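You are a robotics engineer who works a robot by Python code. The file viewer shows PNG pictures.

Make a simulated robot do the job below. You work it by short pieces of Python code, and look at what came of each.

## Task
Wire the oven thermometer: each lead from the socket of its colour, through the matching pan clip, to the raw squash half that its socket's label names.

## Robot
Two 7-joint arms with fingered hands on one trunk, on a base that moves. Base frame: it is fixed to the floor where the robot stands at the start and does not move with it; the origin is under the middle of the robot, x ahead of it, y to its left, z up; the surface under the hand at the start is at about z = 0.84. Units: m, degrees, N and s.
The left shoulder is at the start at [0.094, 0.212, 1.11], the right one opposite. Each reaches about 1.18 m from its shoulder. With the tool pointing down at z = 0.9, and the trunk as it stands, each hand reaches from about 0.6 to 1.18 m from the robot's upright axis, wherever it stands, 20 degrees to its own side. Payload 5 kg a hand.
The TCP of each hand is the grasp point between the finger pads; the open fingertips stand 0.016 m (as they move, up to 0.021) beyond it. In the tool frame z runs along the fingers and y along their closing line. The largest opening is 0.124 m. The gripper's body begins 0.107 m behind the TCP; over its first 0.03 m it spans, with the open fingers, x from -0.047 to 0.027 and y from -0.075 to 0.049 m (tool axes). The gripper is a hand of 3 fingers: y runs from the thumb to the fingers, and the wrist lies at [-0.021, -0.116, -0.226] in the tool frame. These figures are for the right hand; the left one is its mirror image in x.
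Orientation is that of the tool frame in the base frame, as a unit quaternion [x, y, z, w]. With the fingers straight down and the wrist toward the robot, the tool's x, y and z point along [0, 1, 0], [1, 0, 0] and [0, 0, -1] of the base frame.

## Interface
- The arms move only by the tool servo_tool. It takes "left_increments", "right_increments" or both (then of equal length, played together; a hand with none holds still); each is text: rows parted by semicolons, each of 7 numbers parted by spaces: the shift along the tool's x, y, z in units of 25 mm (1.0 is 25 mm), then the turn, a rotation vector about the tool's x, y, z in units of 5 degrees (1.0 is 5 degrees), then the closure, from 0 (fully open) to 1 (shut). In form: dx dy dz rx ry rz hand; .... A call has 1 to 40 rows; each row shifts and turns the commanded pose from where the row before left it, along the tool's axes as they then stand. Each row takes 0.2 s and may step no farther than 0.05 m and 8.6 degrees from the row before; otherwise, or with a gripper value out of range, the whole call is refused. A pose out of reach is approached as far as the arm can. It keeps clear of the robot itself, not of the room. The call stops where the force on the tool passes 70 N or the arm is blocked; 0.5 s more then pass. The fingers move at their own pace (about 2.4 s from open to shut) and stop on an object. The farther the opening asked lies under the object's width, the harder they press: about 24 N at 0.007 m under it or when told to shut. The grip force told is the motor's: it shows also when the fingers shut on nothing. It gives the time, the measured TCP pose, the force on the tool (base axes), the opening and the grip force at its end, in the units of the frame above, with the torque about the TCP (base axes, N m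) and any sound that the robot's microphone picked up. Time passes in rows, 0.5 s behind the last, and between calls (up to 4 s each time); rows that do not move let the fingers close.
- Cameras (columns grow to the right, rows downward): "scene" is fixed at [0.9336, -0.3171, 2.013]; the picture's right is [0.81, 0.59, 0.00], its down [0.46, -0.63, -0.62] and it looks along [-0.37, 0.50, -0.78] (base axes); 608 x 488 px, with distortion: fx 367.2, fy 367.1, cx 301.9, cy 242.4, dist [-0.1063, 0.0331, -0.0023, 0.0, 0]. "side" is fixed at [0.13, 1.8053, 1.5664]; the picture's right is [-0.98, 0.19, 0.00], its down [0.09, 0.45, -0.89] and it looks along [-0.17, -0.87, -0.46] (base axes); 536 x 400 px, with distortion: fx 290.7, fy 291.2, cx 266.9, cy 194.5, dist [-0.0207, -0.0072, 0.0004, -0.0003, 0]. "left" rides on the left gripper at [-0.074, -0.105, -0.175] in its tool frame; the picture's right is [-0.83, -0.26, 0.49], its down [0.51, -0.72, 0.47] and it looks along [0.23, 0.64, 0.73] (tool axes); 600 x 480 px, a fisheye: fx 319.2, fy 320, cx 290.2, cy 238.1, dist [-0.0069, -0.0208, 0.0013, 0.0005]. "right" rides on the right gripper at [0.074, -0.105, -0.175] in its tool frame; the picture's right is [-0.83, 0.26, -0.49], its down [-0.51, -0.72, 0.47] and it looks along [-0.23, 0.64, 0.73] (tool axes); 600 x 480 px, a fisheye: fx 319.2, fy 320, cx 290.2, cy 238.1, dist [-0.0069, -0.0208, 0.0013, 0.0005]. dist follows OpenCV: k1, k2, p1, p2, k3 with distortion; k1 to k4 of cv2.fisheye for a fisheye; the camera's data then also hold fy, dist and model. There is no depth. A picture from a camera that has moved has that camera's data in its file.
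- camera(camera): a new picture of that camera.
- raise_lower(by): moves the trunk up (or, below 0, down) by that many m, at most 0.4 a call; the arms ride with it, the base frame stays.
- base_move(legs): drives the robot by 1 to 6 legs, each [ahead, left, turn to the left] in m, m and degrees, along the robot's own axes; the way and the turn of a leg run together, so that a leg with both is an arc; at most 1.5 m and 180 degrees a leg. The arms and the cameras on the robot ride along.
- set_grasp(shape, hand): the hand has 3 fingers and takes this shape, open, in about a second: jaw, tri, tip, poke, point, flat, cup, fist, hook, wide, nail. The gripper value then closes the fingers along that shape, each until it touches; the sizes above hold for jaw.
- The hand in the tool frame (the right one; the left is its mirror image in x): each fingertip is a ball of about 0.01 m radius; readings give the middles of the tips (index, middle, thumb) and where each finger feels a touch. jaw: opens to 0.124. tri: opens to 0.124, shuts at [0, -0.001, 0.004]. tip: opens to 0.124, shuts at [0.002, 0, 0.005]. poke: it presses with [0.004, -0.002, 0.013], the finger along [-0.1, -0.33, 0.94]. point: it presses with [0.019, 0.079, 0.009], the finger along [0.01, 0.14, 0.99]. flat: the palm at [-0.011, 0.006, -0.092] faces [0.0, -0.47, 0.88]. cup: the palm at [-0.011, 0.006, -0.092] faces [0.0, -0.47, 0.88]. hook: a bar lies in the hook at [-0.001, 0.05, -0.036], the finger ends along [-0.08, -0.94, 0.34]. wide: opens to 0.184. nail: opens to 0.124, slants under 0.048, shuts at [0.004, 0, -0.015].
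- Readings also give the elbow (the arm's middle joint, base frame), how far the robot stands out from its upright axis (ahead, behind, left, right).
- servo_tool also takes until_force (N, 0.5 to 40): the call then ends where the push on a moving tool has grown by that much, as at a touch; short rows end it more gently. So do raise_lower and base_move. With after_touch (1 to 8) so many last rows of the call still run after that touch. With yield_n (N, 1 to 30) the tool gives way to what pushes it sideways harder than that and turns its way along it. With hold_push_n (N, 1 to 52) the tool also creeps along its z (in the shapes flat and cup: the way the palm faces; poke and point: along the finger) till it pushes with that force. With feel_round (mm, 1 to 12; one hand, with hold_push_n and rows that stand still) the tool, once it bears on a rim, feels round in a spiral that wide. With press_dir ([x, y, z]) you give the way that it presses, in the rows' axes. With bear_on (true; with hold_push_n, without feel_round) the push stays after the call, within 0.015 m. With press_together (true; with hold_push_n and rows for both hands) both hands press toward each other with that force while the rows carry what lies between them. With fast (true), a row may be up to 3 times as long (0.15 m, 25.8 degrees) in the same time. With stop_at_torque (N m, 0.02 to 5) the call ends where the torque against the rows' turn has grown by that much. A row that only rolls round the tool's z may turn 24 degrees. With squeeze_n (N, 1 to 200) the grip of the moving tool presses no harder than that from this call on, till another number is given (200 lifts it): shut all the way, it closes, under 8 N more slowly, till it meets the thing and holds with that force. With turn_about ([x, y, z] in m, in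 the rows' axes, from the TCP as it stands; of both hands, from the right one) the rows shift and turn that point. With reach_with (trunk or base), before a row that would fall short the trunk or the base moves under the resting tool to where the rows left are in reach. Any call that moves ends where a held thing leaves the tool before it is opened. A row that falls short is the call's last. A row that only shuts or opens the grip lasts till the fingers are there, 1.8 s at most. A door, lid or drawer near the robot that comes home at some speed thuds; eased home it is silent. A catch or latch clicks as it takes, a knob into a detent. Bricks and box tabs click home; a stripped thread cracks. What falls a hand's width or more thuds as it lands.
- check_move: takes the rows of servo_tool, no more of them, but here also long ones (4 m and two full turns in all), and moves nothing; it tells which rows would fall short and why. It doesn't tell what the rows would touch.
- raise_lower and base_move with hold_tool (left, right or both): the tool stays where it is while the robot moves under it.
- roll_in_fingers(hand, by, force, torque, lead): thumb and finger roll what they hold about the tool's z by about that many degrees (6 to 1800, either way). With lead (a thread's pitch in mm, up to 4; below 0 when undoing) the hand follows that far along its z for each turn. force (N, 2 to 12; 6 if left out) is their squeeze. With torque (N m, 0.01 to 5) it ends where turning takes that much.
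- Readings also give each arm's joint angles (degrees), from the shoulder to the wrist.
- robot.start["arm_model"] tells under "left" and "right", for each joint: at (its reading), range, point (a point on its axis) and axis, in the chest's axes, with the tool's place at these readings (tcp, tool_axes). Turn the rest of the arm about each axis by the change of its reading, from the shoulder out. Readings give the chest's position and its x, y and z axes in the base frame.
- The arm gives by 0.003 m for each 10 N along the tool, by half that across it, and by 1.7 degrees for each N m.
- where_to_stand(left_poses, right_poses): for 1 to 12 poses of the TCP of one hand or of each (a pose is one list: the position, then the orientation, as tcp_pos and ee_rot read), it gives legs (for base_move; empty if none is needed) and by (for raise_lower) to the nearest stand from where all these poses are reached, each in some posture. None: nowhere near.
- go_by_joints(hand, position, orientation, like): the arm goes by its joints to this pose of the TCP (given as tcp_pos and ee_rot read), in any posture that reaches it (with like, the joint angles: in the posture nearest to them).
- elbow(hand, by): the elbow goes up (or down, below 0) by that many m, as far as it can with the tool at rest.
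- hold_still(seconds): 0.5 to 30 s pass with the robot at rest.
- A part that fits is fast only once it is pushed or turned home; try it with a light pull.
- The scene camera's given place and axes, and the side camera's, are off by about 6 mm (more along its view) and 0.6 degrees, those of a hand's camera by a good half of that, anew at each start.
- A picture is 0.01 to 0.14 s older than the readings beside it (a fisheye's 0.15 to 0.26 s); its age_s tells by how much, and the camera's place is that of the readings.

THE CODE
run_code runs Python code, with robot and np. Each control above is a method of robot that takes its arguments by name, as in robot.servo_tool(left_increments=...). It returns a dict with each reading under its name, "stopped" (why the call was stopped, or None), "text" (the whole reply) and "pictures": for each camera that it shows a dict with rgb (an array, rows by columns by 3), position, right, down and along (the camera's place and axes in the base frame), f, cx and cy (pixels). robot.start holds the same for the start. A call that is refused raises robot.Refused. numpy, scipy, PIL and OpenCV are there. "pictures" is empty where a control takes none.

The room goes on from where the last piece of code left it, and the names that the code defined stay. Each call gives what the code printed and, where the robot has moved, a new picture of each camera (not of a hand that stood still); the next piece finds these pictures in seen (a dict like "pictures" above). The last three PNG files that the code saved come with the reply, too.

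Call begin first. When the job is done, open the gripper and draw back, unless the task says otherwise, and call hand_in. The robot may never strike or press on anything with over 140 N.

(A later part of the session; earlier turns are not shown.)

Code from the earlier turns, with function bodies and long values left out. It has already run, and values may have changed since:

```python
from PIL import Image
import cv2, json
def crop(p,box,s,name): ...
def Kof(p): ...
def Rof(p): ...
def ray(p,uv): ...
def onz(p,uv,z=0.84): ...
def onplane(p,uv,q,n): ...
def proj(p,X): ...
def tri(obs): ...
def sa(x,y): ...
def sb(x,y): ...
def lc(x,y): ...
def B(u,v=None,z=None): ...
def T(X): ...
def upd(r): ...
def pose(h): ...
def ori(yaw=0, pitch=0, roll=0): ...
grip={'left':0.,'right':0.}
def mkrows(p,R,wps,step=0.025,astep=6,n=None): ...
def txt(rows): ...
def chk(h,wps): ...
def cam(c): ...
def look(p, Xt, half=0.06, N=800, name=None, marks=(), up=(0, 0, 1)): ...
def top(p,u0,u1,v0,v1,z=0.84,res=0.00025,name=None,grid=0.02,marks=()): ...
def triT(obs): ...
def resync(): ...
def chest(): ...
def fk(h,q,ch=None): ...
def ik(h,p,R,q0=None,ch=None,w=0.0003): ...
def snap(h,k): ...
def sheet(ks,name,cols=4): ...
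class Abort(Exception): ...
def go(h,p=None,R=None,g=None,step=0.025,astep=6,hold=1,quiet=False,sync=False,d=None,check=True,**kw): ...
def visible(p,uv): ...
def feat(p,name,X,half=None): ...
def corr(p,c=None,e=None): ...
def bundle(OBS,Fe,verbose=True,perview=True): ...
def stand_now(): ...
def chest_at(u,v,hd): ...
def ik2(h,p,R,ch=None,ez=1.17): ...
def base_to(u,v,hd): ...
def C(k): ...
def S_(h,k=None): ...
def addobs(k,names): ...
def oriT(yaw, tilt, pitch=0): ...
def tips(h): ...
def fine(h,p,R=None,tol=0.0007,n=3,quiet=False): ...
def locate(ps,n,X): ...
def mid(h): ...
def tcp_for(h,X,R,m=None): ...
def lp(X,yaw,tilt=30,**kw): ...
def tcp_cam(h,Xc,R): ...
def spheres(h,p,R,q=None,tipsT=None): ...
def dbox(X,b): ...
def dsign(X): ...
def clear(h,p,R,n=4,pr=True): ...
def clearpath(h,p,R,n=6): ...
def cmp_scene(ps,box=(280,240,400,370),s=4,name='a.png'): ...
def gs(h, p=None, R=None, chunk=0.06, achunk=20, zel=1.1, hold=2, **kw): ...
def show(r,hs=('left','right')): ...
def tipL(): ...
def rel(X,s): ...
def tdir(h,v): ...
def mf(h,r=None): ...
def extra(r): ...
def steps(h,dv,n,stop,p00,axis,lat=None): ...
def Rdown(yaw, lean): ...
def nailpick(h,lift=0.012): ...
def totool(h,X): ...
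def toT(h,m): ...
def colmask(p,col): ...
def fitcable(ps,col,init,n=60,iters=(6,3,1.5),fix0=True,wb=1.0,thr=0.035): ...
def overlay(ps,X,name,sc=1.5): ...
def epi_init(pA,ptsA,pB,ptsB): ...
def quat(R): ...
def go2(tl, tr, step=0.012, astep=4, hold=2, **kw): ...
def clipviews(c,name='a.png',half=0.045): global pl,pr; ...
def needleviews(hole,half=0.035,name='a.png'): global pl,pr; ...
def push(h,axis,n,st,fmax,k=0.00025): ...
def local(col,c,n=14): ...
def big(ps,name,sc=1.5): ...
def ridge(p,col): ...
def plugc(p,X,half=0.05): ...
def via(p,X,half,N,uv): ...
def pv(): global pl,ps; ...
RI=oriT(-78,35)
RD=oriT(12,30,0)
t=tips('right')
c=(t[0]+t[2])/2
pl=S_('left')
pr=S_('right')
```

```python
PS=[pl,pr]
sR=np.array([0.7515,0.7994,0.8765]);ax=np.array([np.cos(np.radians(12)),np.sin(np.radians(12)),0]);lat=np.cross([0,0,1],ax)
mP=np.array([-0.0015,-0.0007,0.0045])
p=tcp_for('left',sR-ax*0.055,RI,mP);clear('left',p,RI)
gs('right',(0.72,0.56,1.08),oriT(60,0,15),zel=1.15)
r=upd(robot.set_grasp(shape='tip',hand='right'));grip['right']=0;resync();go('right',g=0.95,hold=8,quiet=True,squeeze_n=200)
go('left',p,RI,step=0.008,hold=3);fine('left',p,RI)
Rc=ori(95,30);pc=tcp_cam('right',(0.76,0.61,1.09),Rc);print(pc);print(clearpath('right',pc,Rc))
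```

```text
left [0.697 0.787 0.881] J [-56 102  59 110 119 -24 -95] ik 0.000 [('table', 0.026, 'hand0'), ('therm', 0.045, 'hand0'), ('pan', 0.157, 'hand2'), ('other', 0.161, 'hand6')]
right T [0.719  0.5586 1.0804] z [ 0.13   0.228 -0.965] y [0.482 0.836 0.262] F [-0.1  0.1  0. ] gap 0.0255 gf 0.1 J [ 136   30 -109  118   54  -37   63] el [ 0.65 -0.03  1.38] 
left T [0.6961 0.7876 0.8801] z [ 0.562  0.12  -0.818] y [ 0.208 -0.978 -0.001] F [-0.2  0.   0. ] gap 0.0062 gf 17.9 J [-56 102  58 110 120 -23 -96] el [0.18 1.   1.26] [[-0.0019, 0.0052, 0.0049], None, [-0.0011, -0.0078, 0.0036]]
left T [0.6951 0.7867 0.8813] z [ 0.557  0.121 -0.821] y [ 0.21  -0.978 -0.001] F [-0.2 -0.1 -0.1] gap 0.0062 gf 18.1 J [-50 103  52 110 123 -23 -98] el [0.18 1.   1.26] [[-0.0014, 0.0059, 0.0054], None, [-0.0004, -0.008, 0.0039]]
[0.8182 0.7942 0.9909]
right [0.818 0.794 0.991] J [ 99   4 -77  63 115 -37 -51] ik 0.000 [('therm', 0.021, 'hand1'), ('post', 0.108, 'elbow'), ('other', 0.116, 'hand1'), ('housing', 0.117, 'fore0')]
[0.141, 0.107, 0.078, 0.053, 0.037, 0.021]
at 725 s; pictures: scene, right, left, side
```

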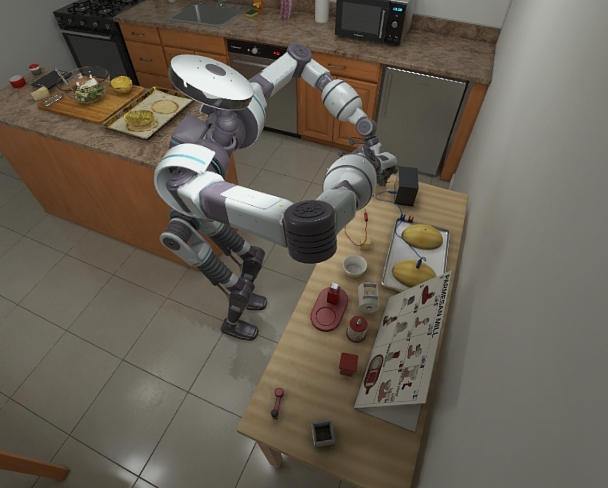

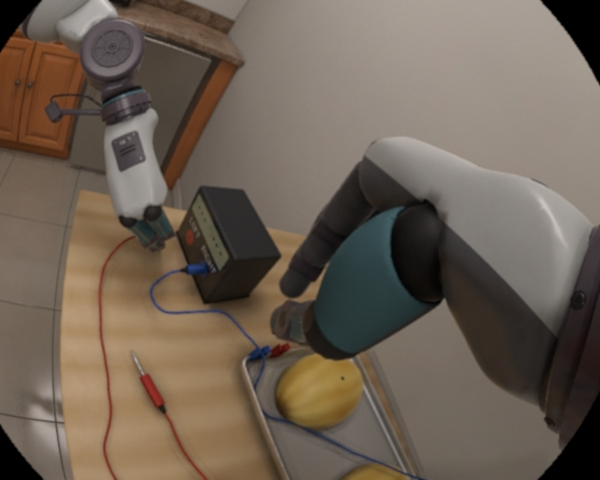

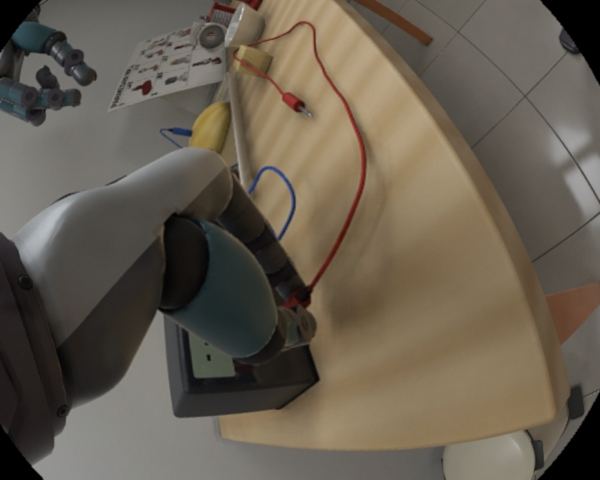

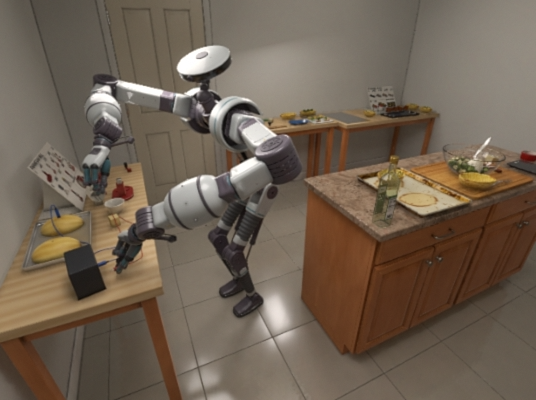

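```python
PS.append(S_('right'))
pc=tcp_cam('right',(0.775,0.61,1.105),Rc);print(clearpath('right',pc,Rc))
gs('right',pc,Rc,zel=1.15,hold=3)
A=S_('right');PS.append(A)
cP=toT('left',mP);tipP=cP+ax*0.028
look(A,(tipP+sR)/2,0.05,900,'a.png',marks=[cP,tipP,sR]);
o=[];ob=[]
for p in PS:
    f,v=feat(p,'sR',sR);o.append(cv2.resize(v,(360,360)))
    if f is not None: ob.append((p,f))
Image.fromarray(np.hstack(o)).save('b.png')
```

```text
right [0.833 0.794 1.006] J [ 99   3 -75  60 115 -40 -52] ik 0.000 [('therm', 0.036, 'hand1'), ('post', 0.116, 'elbow'), ('housing', 0.126, 'fore0'), ('other', 0.135, 'hand1')]
[0.143, 0.111, 0.084, 0.063, 0.049, 0.036]
right T [0.8355 0.7936 1.0023] z [-0.043  0.492 -0.869] y [-0.071  0.866  0.494] F [-0.5  0.3 -0.1] gap 0.0069 gf 0.0 J [ 129   -4 -131   60   35   31   75] el [0.66 0.25 1.32]
at 732 s; pictures: scene, right, side, a.png, b.png
```

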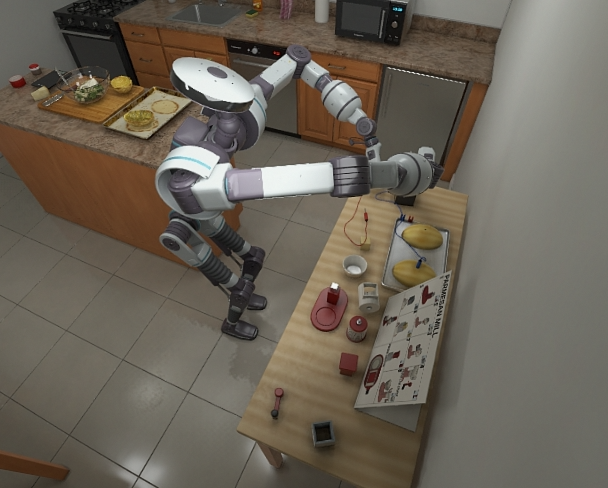

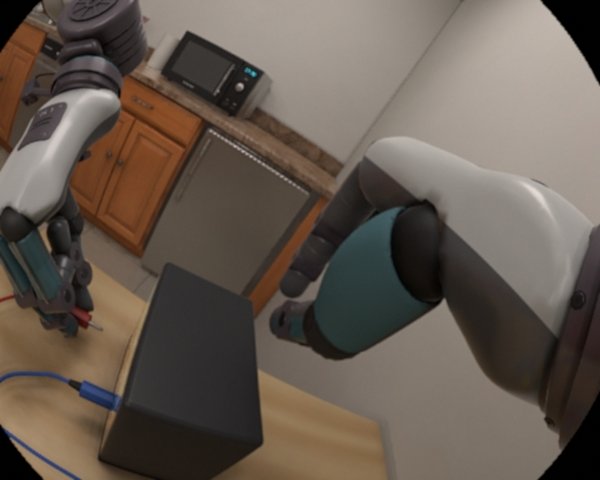

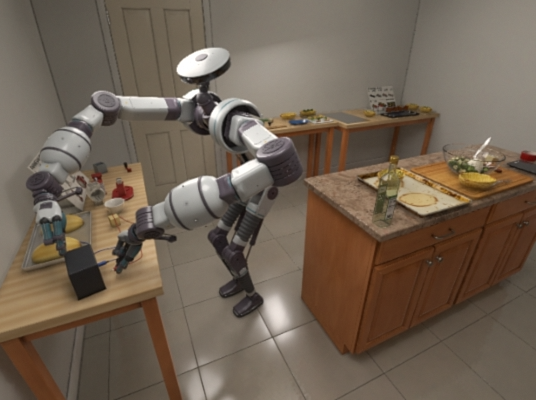

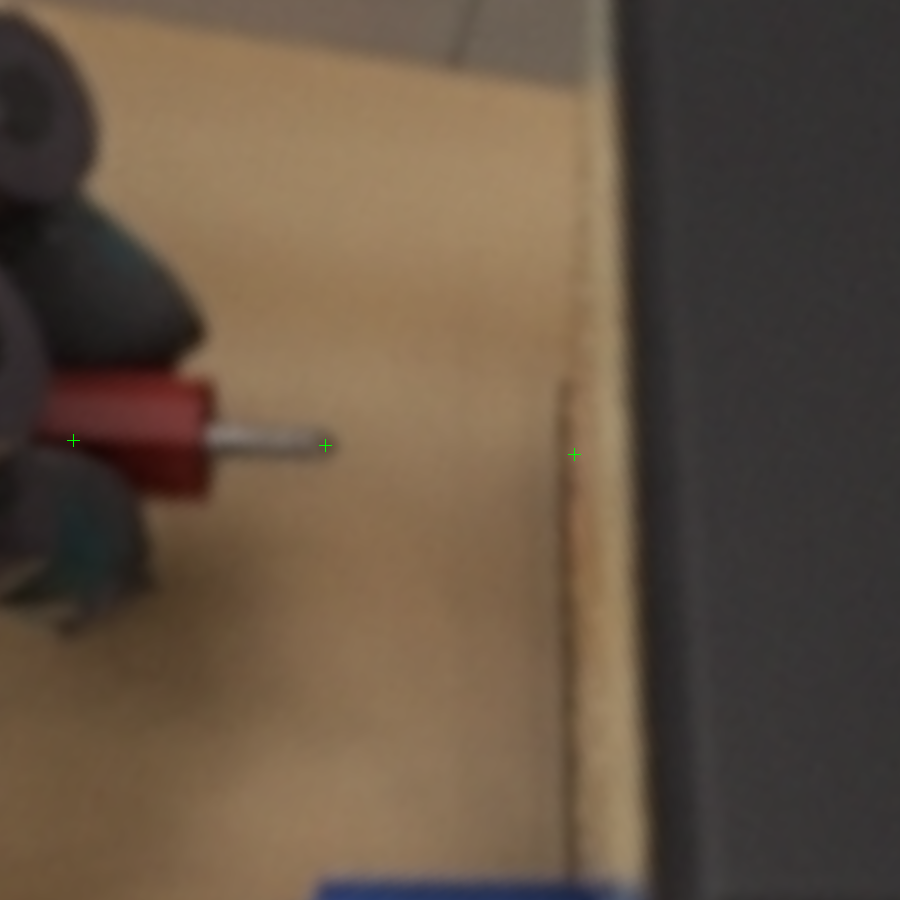

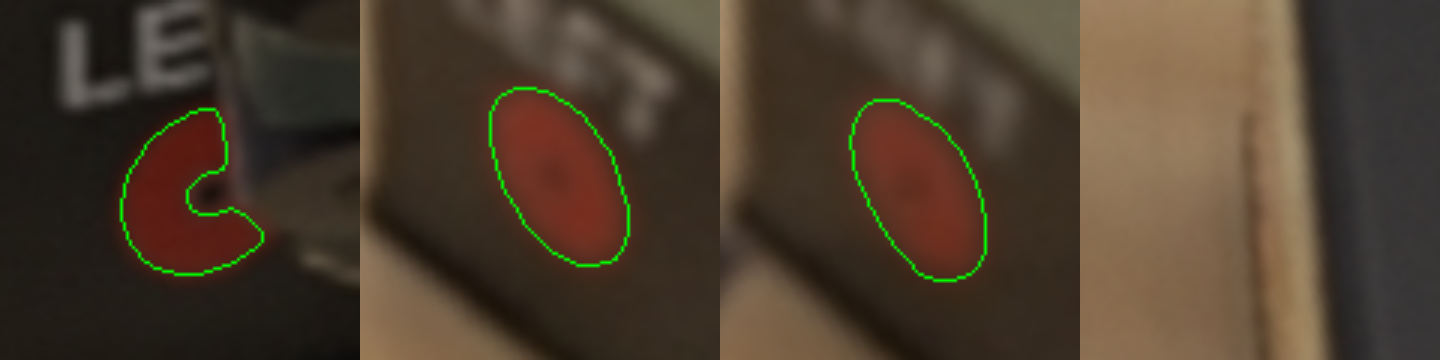

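```python
ob=[via(PS[0],sR,0.022,360,(208,192)),via(PS[1],sR,0.022,360,(195,176)),via(PS[2],sR,0.022,360,(198,189))]
print(triT(ob))
Rb=ori(80,45);pb=tcp_cam('right',(0.765,0.50,0.99),Rb)
print(clearpath('right',np.array((0.84,0.68,1.03)),ori(88,38)));clear('right',pb,Rb)
gs('right',(0.84,0.68,1.03),ori(88,38),zel=1.15)
print(clearpath('right',pb,Rb))
```

```text
(array([0.7522, 0.797 , 0.8762]), [0.0022, 0.0018, 0.0006])
right [0.84 0.68 1.03] J [ 129   15 -124   82   48   22   53] ik 0.000 [('therm', 0.073, 'hand1'), ('sqL', 0.119, 'hand4'), ('clips', 0.126, 'hand4'), ('pan', 0.15, 'hand1')]
[0.037, 0.041, 0.045, 0.051, 0.06, 0.073]
right [0.872 0.682 0.941] J [ 114   17 -116   77   65   21   26] ik 0.000 [('therm', 0.02, 'hand0'), ('clips', 0.032, 'hand4'), ('sqL', 0.032, 'hand5'), ('pan', 0.056, 'hand4')]
right T [0.8416 0.682  1.0308] z [ 0.025  0.61  -0.792] y [0.03  0.791 0.61 ] F [ 0.2 -0.  -0.1] gap 0.0069 gf 0.1 J [ 124   18 -115   81   29   18   67] el [0.68 0.07 1.29] 
right [0.872 0.682 0.941] J [ 106   19 -103   77   39   14   43] ik 0.000 [('therm', 0.02, 'hand0'), ('clips', 0.032, 'hand4'), ('sqL', 0.032, 'hand5'), ('pan', 0.056, 'hand4')]
[0.061, 0.05, 0.042, 0.03, 0.022, 0.02]
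at 734 s; pictures: scene, right, side
```

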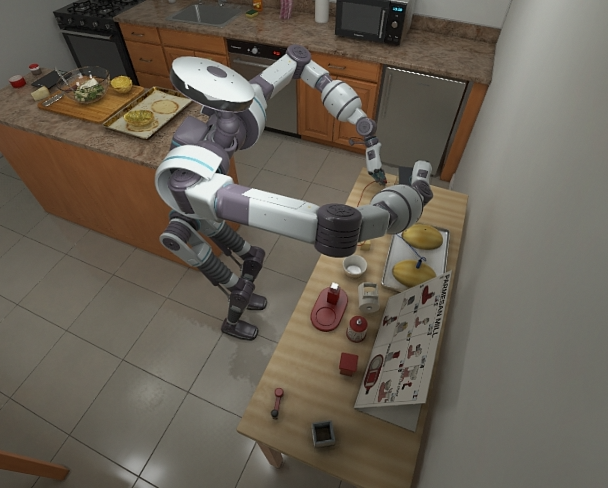

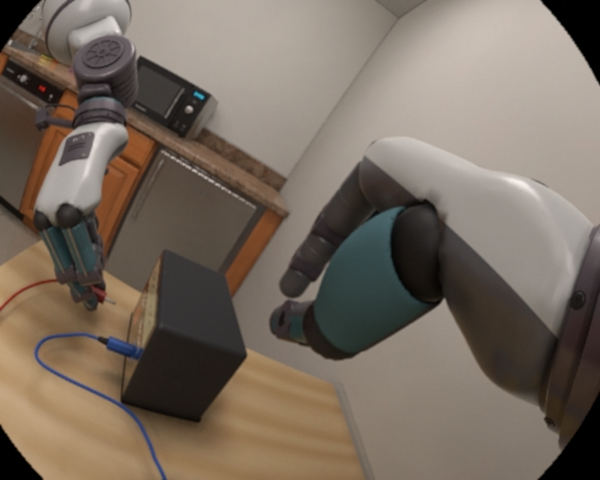

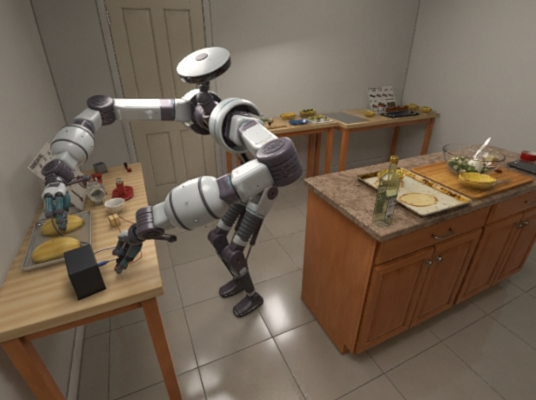

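```python
A2=S_('right')
Rb=ori(80,52);pb=tcp_cam('right',(0.76,0.465,0.99),Rb)
cl=clearpath('right',pb,Rb);print(cl)
if min(cl)>0.03:
    gs('right',pb,Rb,zel=1.15,hold=3,chunk=0.03)
Bv=S_('right')
sR=np.array([0.7522,0.797,0.8762])
cP=toT('left',mP);tipP=cP+ax*0.028;Xm=(tipP+sR)/2
Image.fromarray(np.hstack([look(x,Xm,0.04,600,marks=[cP,tipP,sR])['vis'] for x in(A,A2,Bv)])).save('a.png')
```

```text
right [0.868 0.652 0.965] J [ 107   23 -106   81   57   22   26] ik 0.000 [('sqL', 0.037, 'hand4'), ('clips', 0.048, 'hand4'), ('therm', 0.053, 'hand0'), ('housing', 0.055, 'fore1')]
[0.067, 0.062, 0.06, 0.056, 0.051, 0.037]
   elbow 1.114 -> 1.190 []
right T [0.869  0.6519 0.9651] z [ 0.138  0.771 -0.621] y [0.105 0.612 0.784] F [-0.1 -0.5  0.7] gap 0.0069 gf 0.1 J [ 112   22 -111   82   65   24   21] el [0.68 0.03 1.19]
at 738 s; pictures: scene, right, side, a.png
```

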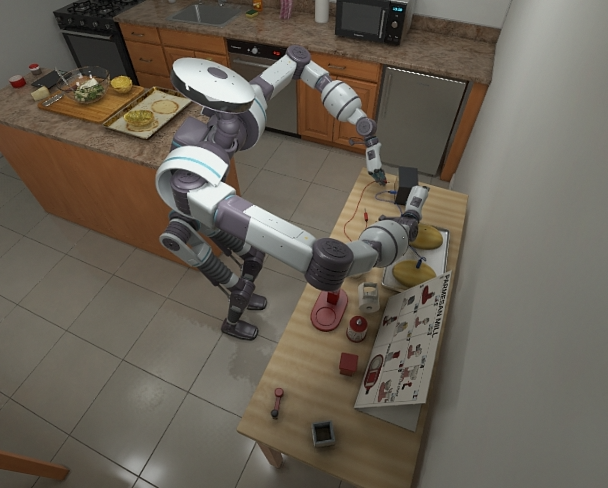

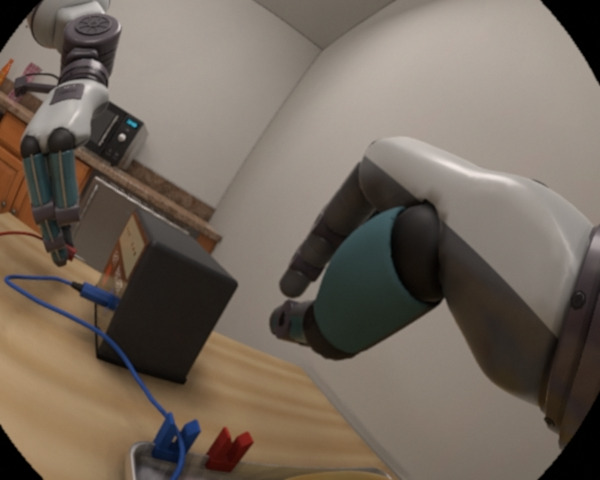

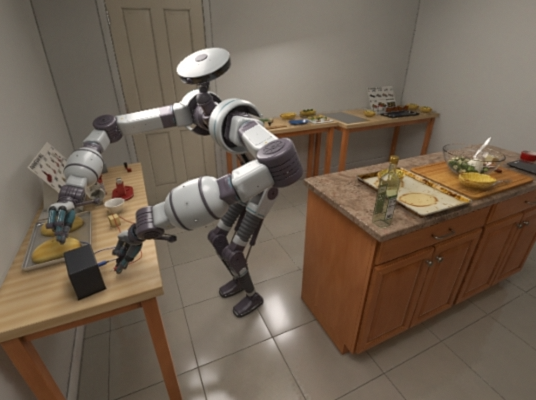

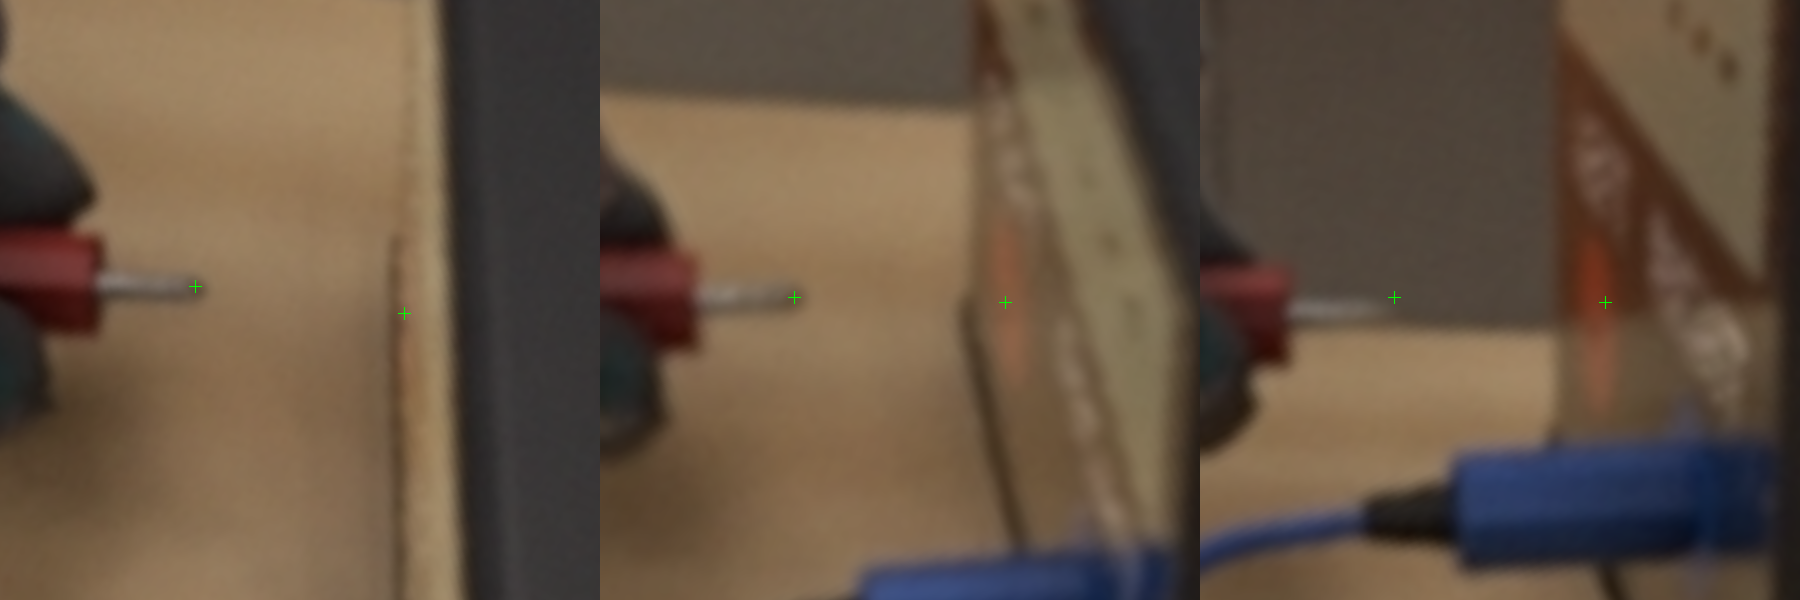

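```python
p=tcp_for('left',sR-ax*0.033,RI,mP)
go('left',p,RI,step=0.004,hold=3,until_force=3);fine('left',p,RI)
def pinv(x,N=600,half=0.025):
    cP=toT('left',mP);tipP=cP+ax*0.029
    return look(x,(tipP+sR)/2,half,N,marks=[tipP,sR])['vis']
o=[pinv(S_('right'))]
gs('right',(0.83,0.68,1.03),ori(88,38),zel=1.15,hold=3);o.append(pinv(S_('right')))
pc=tcp_cam('right',(0.75,0.63,1.13),ori(95,20));print(clearpath('right',pc,ori(95,20)))
gs('right',pc,ori(95,20),zel=1.15,hold=3);o.append(pinv(S_('right')))
Image.fromarray(np.hstack(o)).save('a.png')
```

```text
left T [0.7184 0.7892 0.8813] z [ 0.564  0.122 -0.817] y [ 0.21  -0.978 -0.001] F [-0.1 -0.5 -0.3] gap 0.0064 gf 18.4 J [-51 104  54 108 124 -23 -98] el [0.2  0.99 1.26] [[-0.0009, 0.0063, 0.0045], None, [-0.001, -0.0074, 0.0031]]
left T [0.7184 0.7892 0.8813] z [ 0.564  0.122 -0.817] y [ 0.21  -0.978 -0.001] F [-0.1 -0.5 -0.3] gap 0.0064 gf 18.4 J [-51 104  54 108 124 -23 -98] el [0.2  0.99 1.26] [[-0.0009, 0.0063, 0.0045], None, [-0.001, -0.0074, 0.0031]]
right T [0.8317 0.6814 1.0284] z [ 0.025  0.615 -0.788] y [0.027 0.788 0.615] F [-0.1  0.2 -0.2] gap 0.0069 gf 0.1 J [ 131   14 -127   83   58   23   45] el [0.67 0.1  1.35] 
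right [0.81  0.794 1.001] J [ 130   -5 -127   62    9   27   99] ik 0.000 [('therm', 0.034, 'hand1'), ('other', 0.095, 'hand1'), ('table', 0.14, 'hand1'), ('clips', 0.165, 'hand4')]
[0.058, 0.05, 0.045, 0.042, 0.038, 0.034]
right T [0.8111 0.7942 1.0007] z [-0.031  0.34  -0.94 ] y [-0.077  0.937  0.342] F [0.1 0.  0.1] gap 0.0069 gf 0.1 J [ 136   -9 -137   63   31   29   86] el [0.63 0.28 1.38]
at 746 s; pictures: scene, right, left, side, a.png
```

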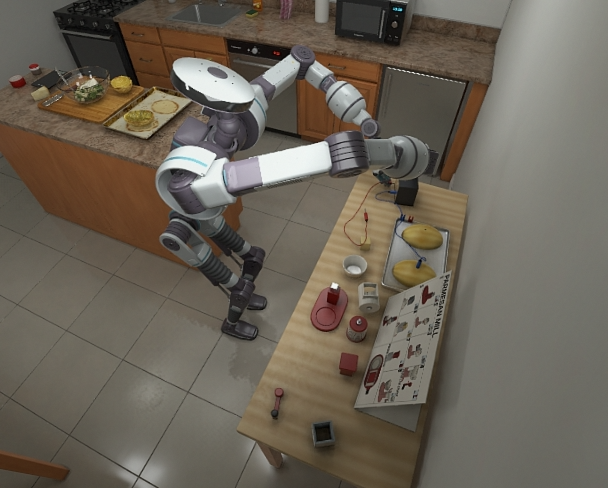

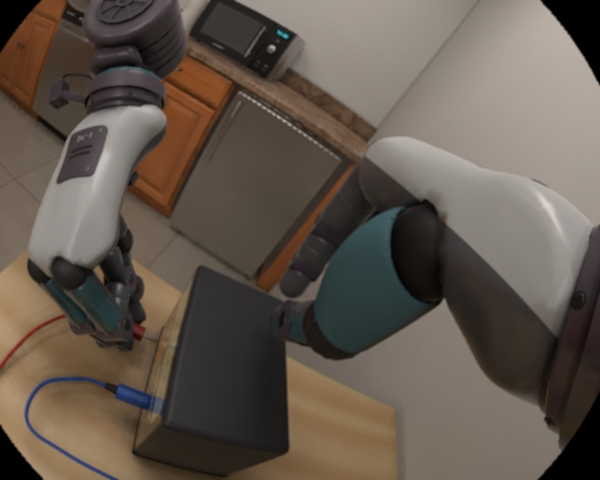

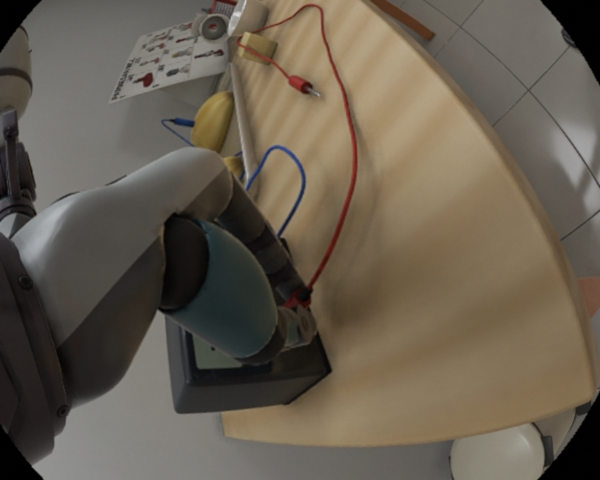

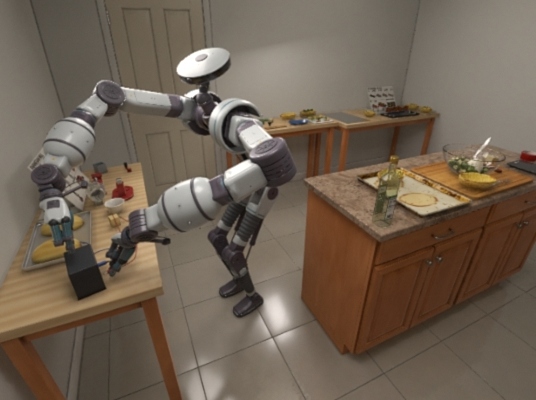

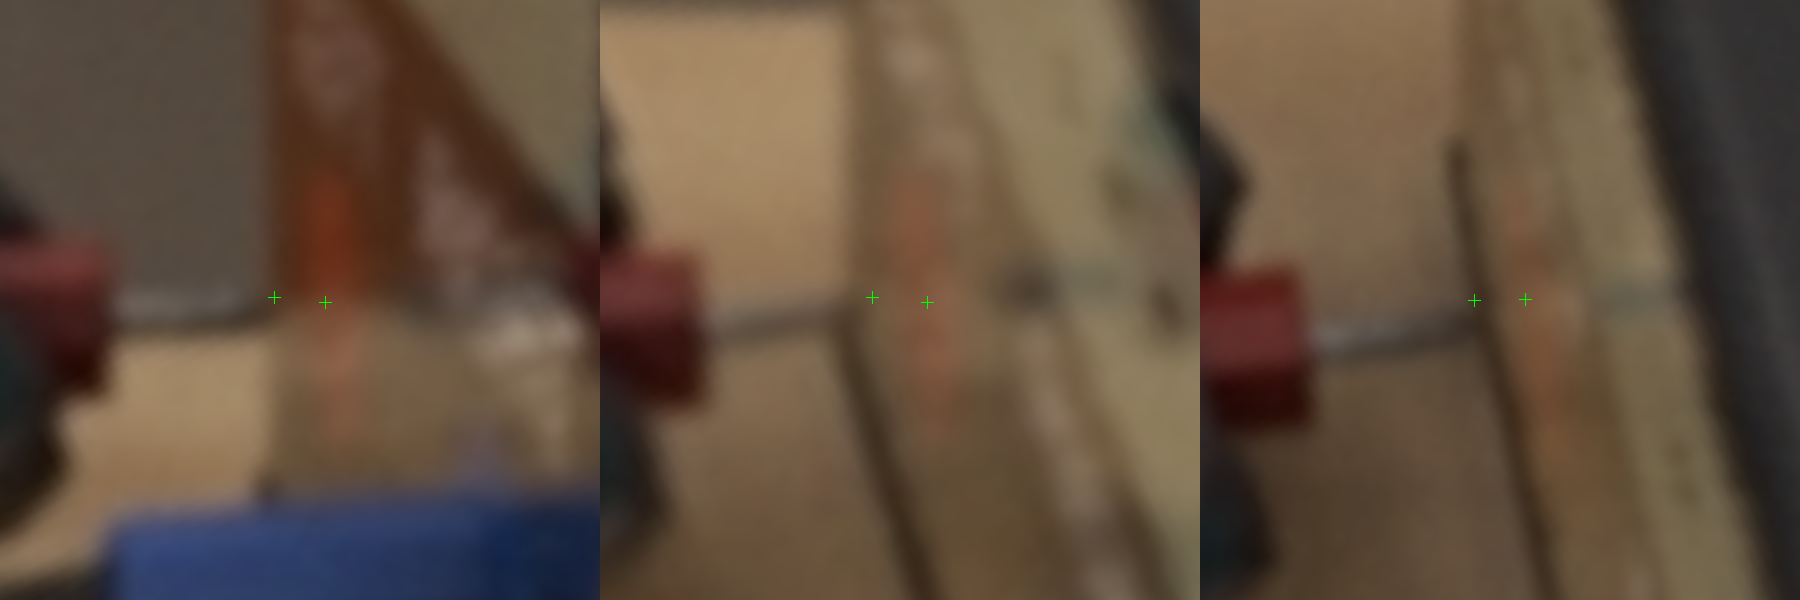

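```python
Rbr=ori(95,15)
go('right',g=1.0,hold=4,quiet=True)
gs('right',(0.803,0.772,0.985),Rbr,zel=1.15,hold=2)
clear('right',np.array((0.803,0.772,0.968)),Rbr)
r=go('right',d=(0,0,-0.024),step=0.002,until_force=3,hold=1)
assert r['stopped']
r=go('right',hold=12,hold_push_n=16,press_dir=tdir('right',(0,0,-1)),bear_on=True);print(extra(r))
print(T(pose('left')[0]),toT('left',mP)-sR)
Image.fromarray(pinv(S_('right'))).save('a.png')
```

```text
right T [0.8048 0.7728 0.9846] z [-0.022  0.254 -0.967] y [-0.082  0.963  0.255] F [ 0.1  0.  -0.3] gap 0.0 gf 23.8 J [ 136   -8 -137   65   20   28   95] el [0.64 0.27 1.38] 
right [0.803 0.772 0.968] J [ 134   -8 -137   65   20   27   94] ik 0.000 [('therm', 0.002, 'hand1'), ('other', 0.069, 'hand1'), ('table', 0.108, 'hand1'), ('clips', 0.13, 'hand4')]
   (resync; err 0.0073 0.3)
right T [0.805  0.7721 0.968 ] z [-0.022  0.254 -0.967] y [-0.082  0.963  0.255] F [ 0.4 -0.4  1.7] gap 0.0 gf 24.4 J [ 131   -4 -129   65    1   26  106] el [0.65 0.25 1.34] 
  stopped: stopped in row 10 (right hand): the force on the tool changed by as much as was asked; the commanded pose now lies on the row's line, as far along as the tool got {} t 751.7
   (resync; err 0.0017 0.3)
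right T [0.8051 0.7707 0.9669] z [-0.02   0.254 -0.967] y [-0.078  0.964  0.255] F [-0.9 -2.8 14.4] gap 0.0 gf 23.9 J [ 131   -4 -129   65    1   26  106] el [0.65 0.25 1.34] 
  stopped: None {'right_still pressing with': 16} t 754.5
{'right_still pressing with': 16}
[0.7151 0.7868 0.8804] [-0.0359 -0.0092 -0.0003]
at 754 s; pictures: scene, right, side, a.png
```

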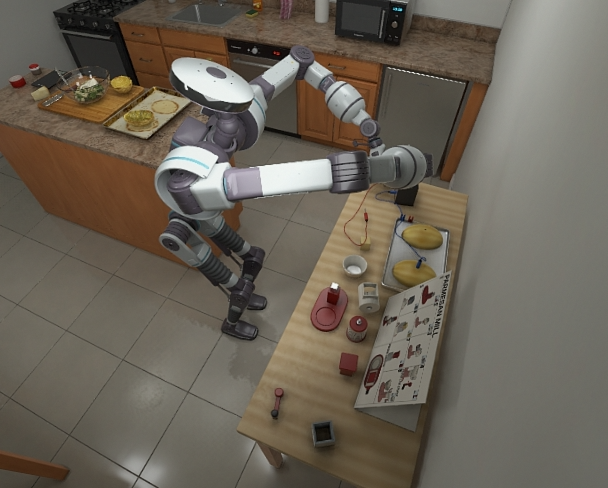

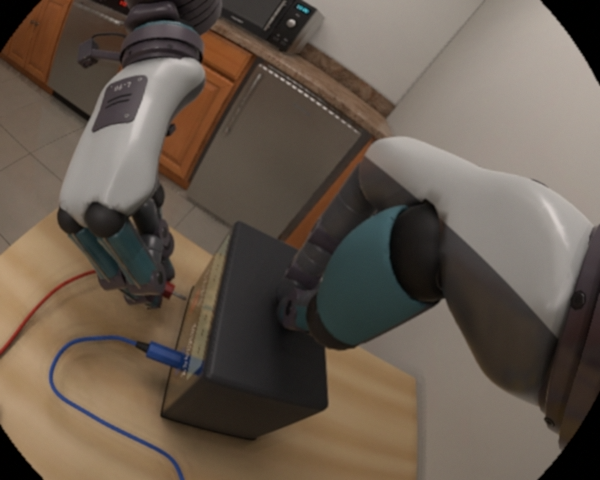

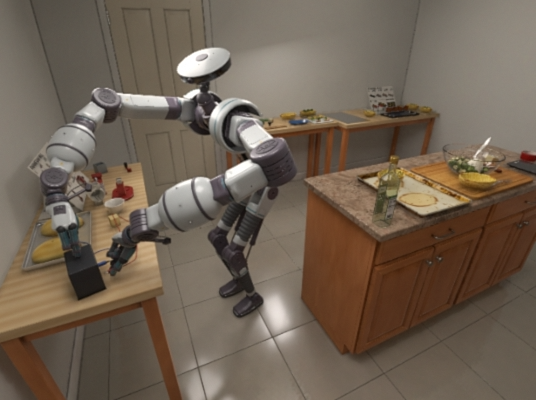

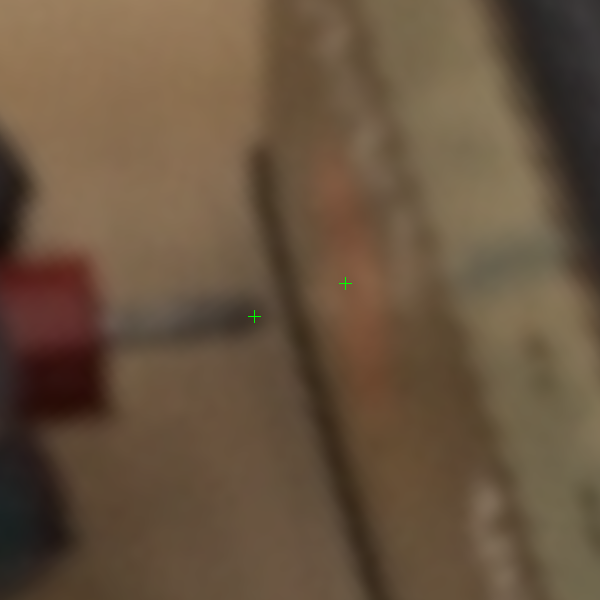

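```python
p=tcp_for('left',sR-ax*0.033,RI,mP);fine('left',p,RI,tol=0.0006,n=4)
print(toT('left',mP)-sR+ax*0.033)
o=[pinv(S_('right'))]
p00=T(pose('left')[0])
r=steps('left',ax*0.0015,10,lambda f,r: f<-3 or 'heard' in r,p00,ax)
o.append(pinv(S_('right')))
Image.fromarray(np.hstack(o)).save('a.png')
```

```text
left T [0.719  0.7881 0.879 ] z [ 0.562  0.122 -0.818] y [ 0.21  -0.978 -0.002] F [-0.4 -0.1 -0.2] gap 0.0054 gf 18.1 J [-52 105  54 107 124 -23 -98] el [0.2  0.99 1.26] [[-0.0028, 0.005, 0.0051], None, [-0.0013, -0.0078, 0.0035]]
  stopped: None {'right_still pressing with': 16} t 758.2
[ 0.0002 -0.001  -0.0017]
0 ax 0.0031 lat 0.0009 n -0.0002 F ax 0.1 lat 0.1 n -0.4 0.0054 {'right_still pressing with': 16}
1 ax 0.0036 lat 0.0003 n -0.0008 F ax 0.3 lat -0.4 n 0.0 0.0054 {'right_still pressing with': 16}
2 ax 0.0045 lat 0.0004 n -0.0014 F ax -0.0 lat -0.6 n 0.0 0.0055 {'right_still pressing with': 16}
3 ax 0.0050 lat 0.0006 n -0.0011 F ax -3.1 lat -0.1 n -0.7 0.0055 {'right_still pressing with': 16}
at 762 s; pictures: scene, left, side, a.png
```

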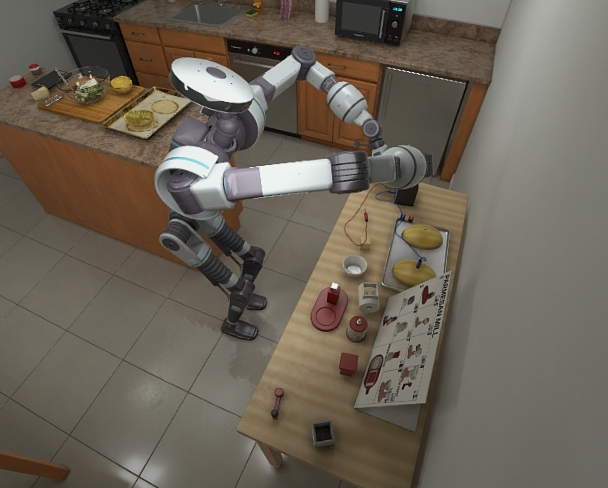

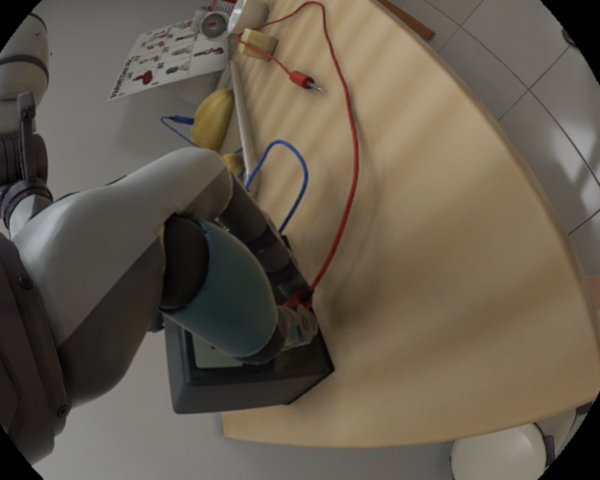

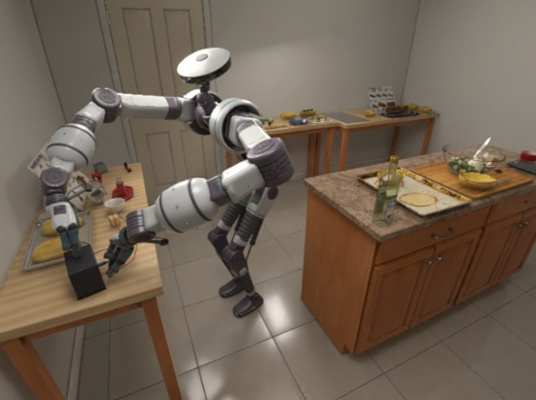

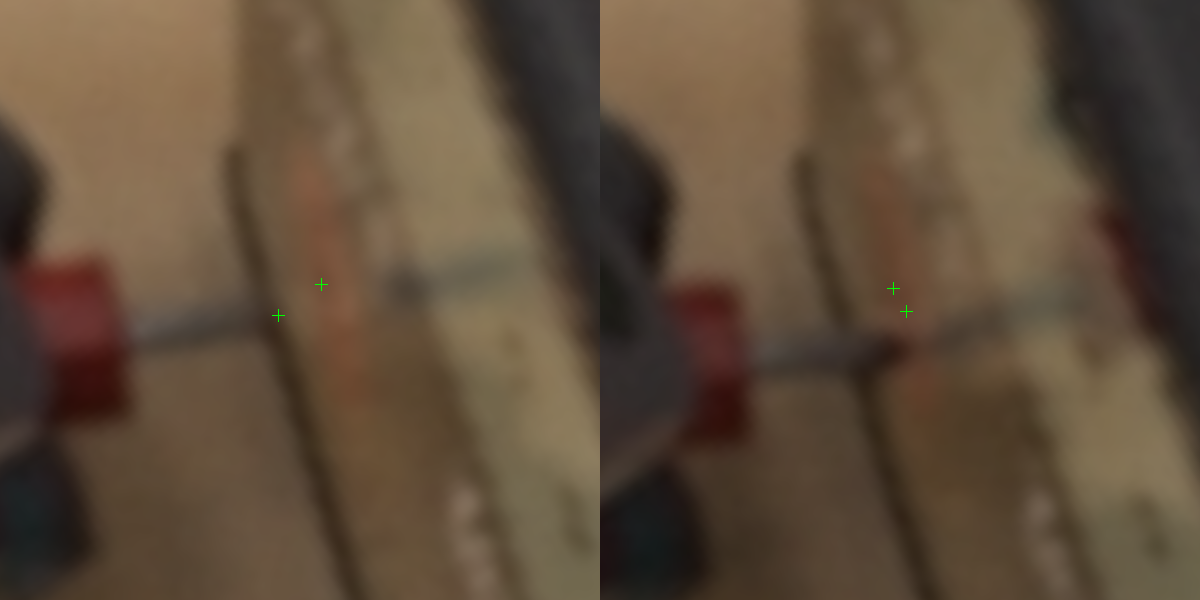

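```python
def rel():
    d=toT('left',mP)+ax*0.029-sR;return np.array([d@ax,d@lat,d[2]])*1000
print(rel())
go('left',d=-ax*0.004,step=0.002,hold=3,quiet=True);print(rel())
o=[pinv(S_('right'))]
go('left',d=(0,0,0.003),step=0.002,hold=4,quiet=True);print(rel())
o.append(pinv(S_('right')))
r=upd(robot.hold_still(seconds=1));print(rel(),r['left_fingertips']);o.append(pinv(S_('right')))
Image.fromarray(np.hstack(o)).save('a.png')
```

```text
[ 0.9682 -0.441  -2.8474]
[-1.0278 -0.6913 -3.5425]
[-0.1096  0.532   0.4573]
[-0.1096  0.532   0.4573] [[-0.0049, 0.0125, 0.0064], [0.012, -0.0033, -0.0704], [-0.0036, -0.0166, 0.0045]]
at 765 s; pictures: scene, side, a.png
```

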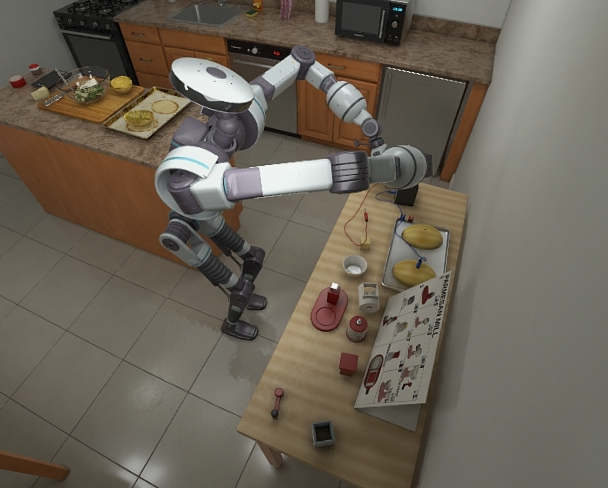

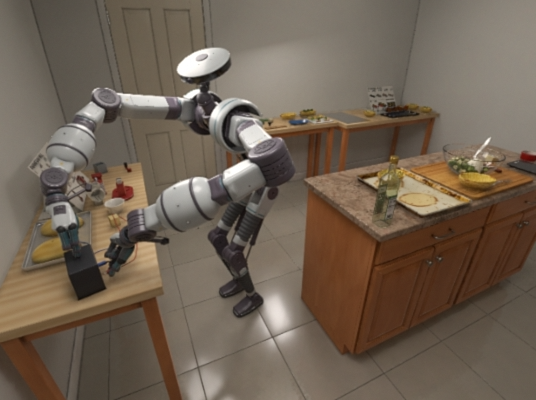

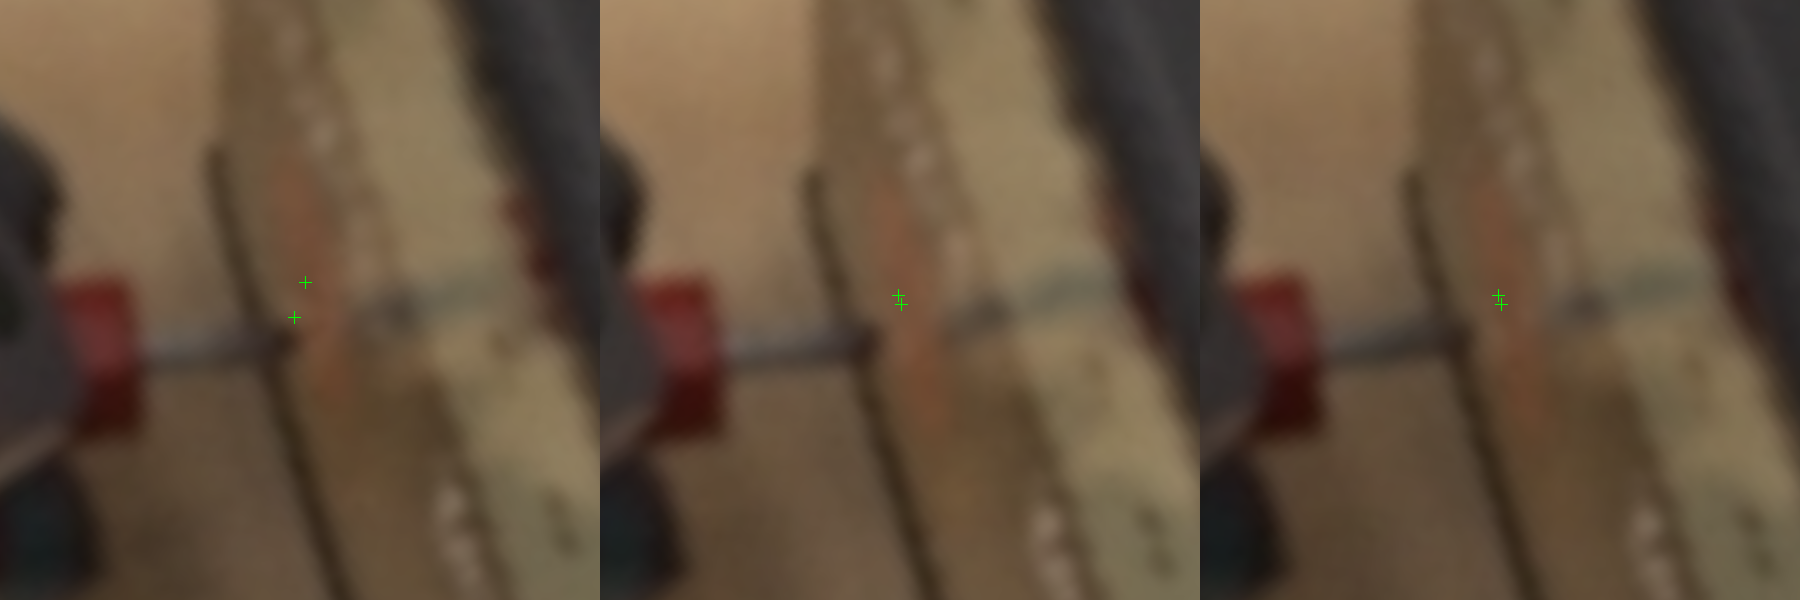

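```python
pl=S_('left')
def crop(p,box=(260,260,340,340),s=9): return np.array(Image.fromarray(p['rgb']).crop(box).resize(((box[2]-box[0])*s,(box[3]-box[1])*s),Image.BICUBIC))
def gam(a,g=0.6): return (255*(a/255.)**g).astype(np.uint8)
Image.fromarray(gam(np.hstack([crop(PS[0]),crop(pl)]))).save('a.png')
pr=S_('right');cP=toT('left',mP)
Image.fromarray(gam(np.hstack([look(x,cP,0.05,800,marks=[cP])['vis'] for x in(pr,)]),0.8)).save('b.png')
```

```text
at 765 s; pictures: a.png, b.png
```

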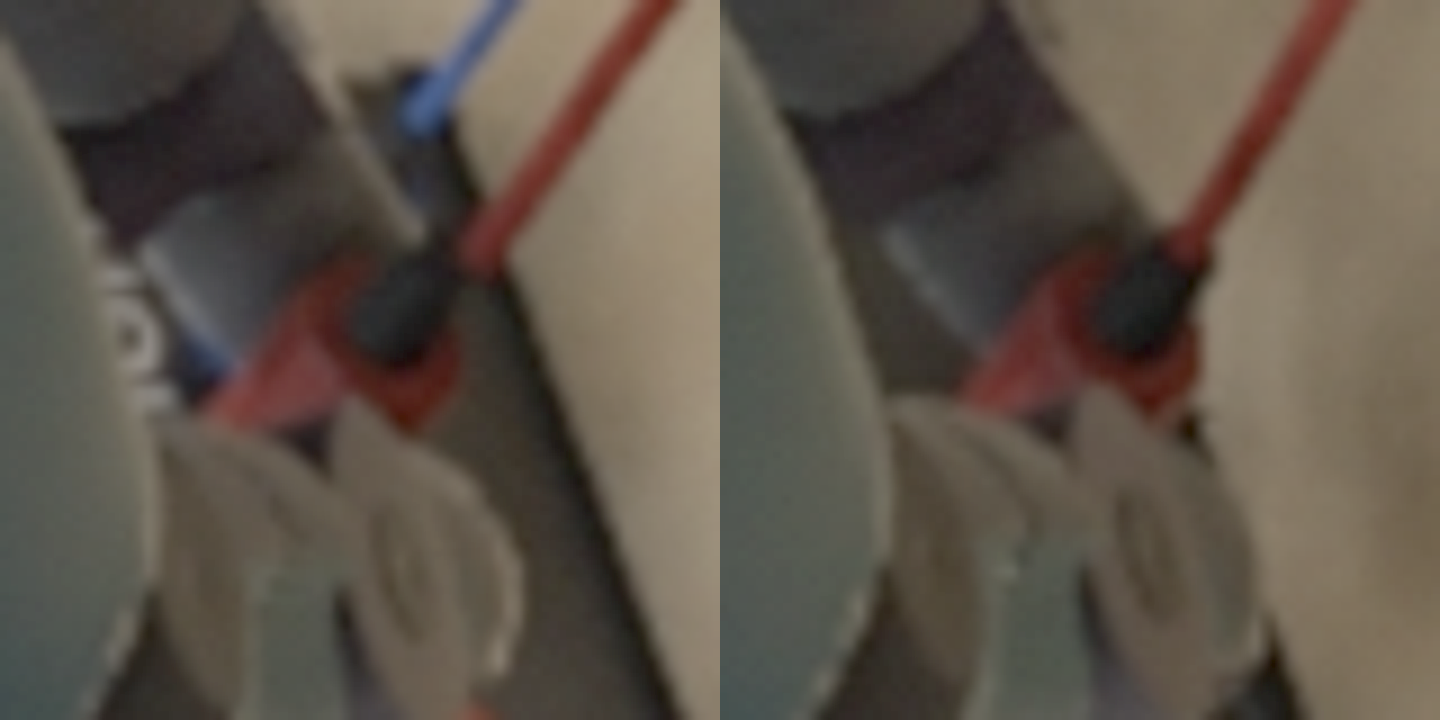

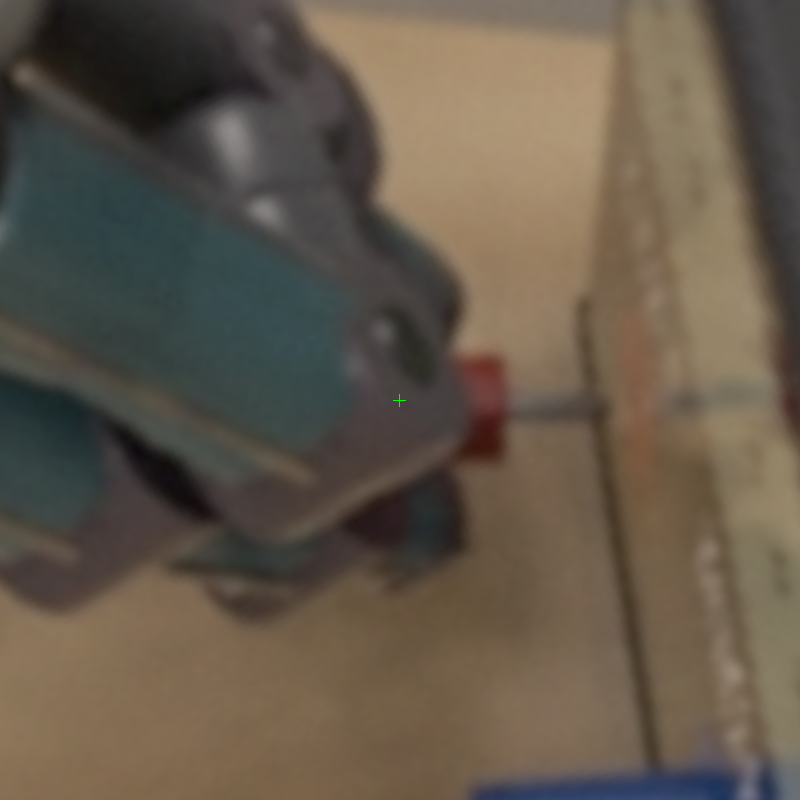

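```python
def avg(h,n=6):
    ps_=[S_(h) for i in range(n)];p=dict(ps_[0]);p['rgb']=np.mean([x['rgb'].astype(np.float32) for x in ps_],0).round().astype(np.uint8);return p
def sockv(p):
    q=look(p,sR,0.025,600);im=q['rgb'].astype(float);red=(im[...,0]-im[...,1])/(im[...,0]+im[...,1]+1)
    v=np.clip((red-np.percentile(red,30))/0.12,0,1)*255
    a=cv2.normalize(q['rgb'],None,0,255,cv2.NORM_MINMAX)
    out=np.hstack([a,np.dstack([v]*3).astype(np.uint8)]).copy()
    for y in range(0,600,50): cv2.line(out,(590,y),(610,y),(0,255,0),1)
    return out
Image.fromarray(sockv(avg('right'))).save('a.png')
```

```text
at 765 s; pictures: a.png
```

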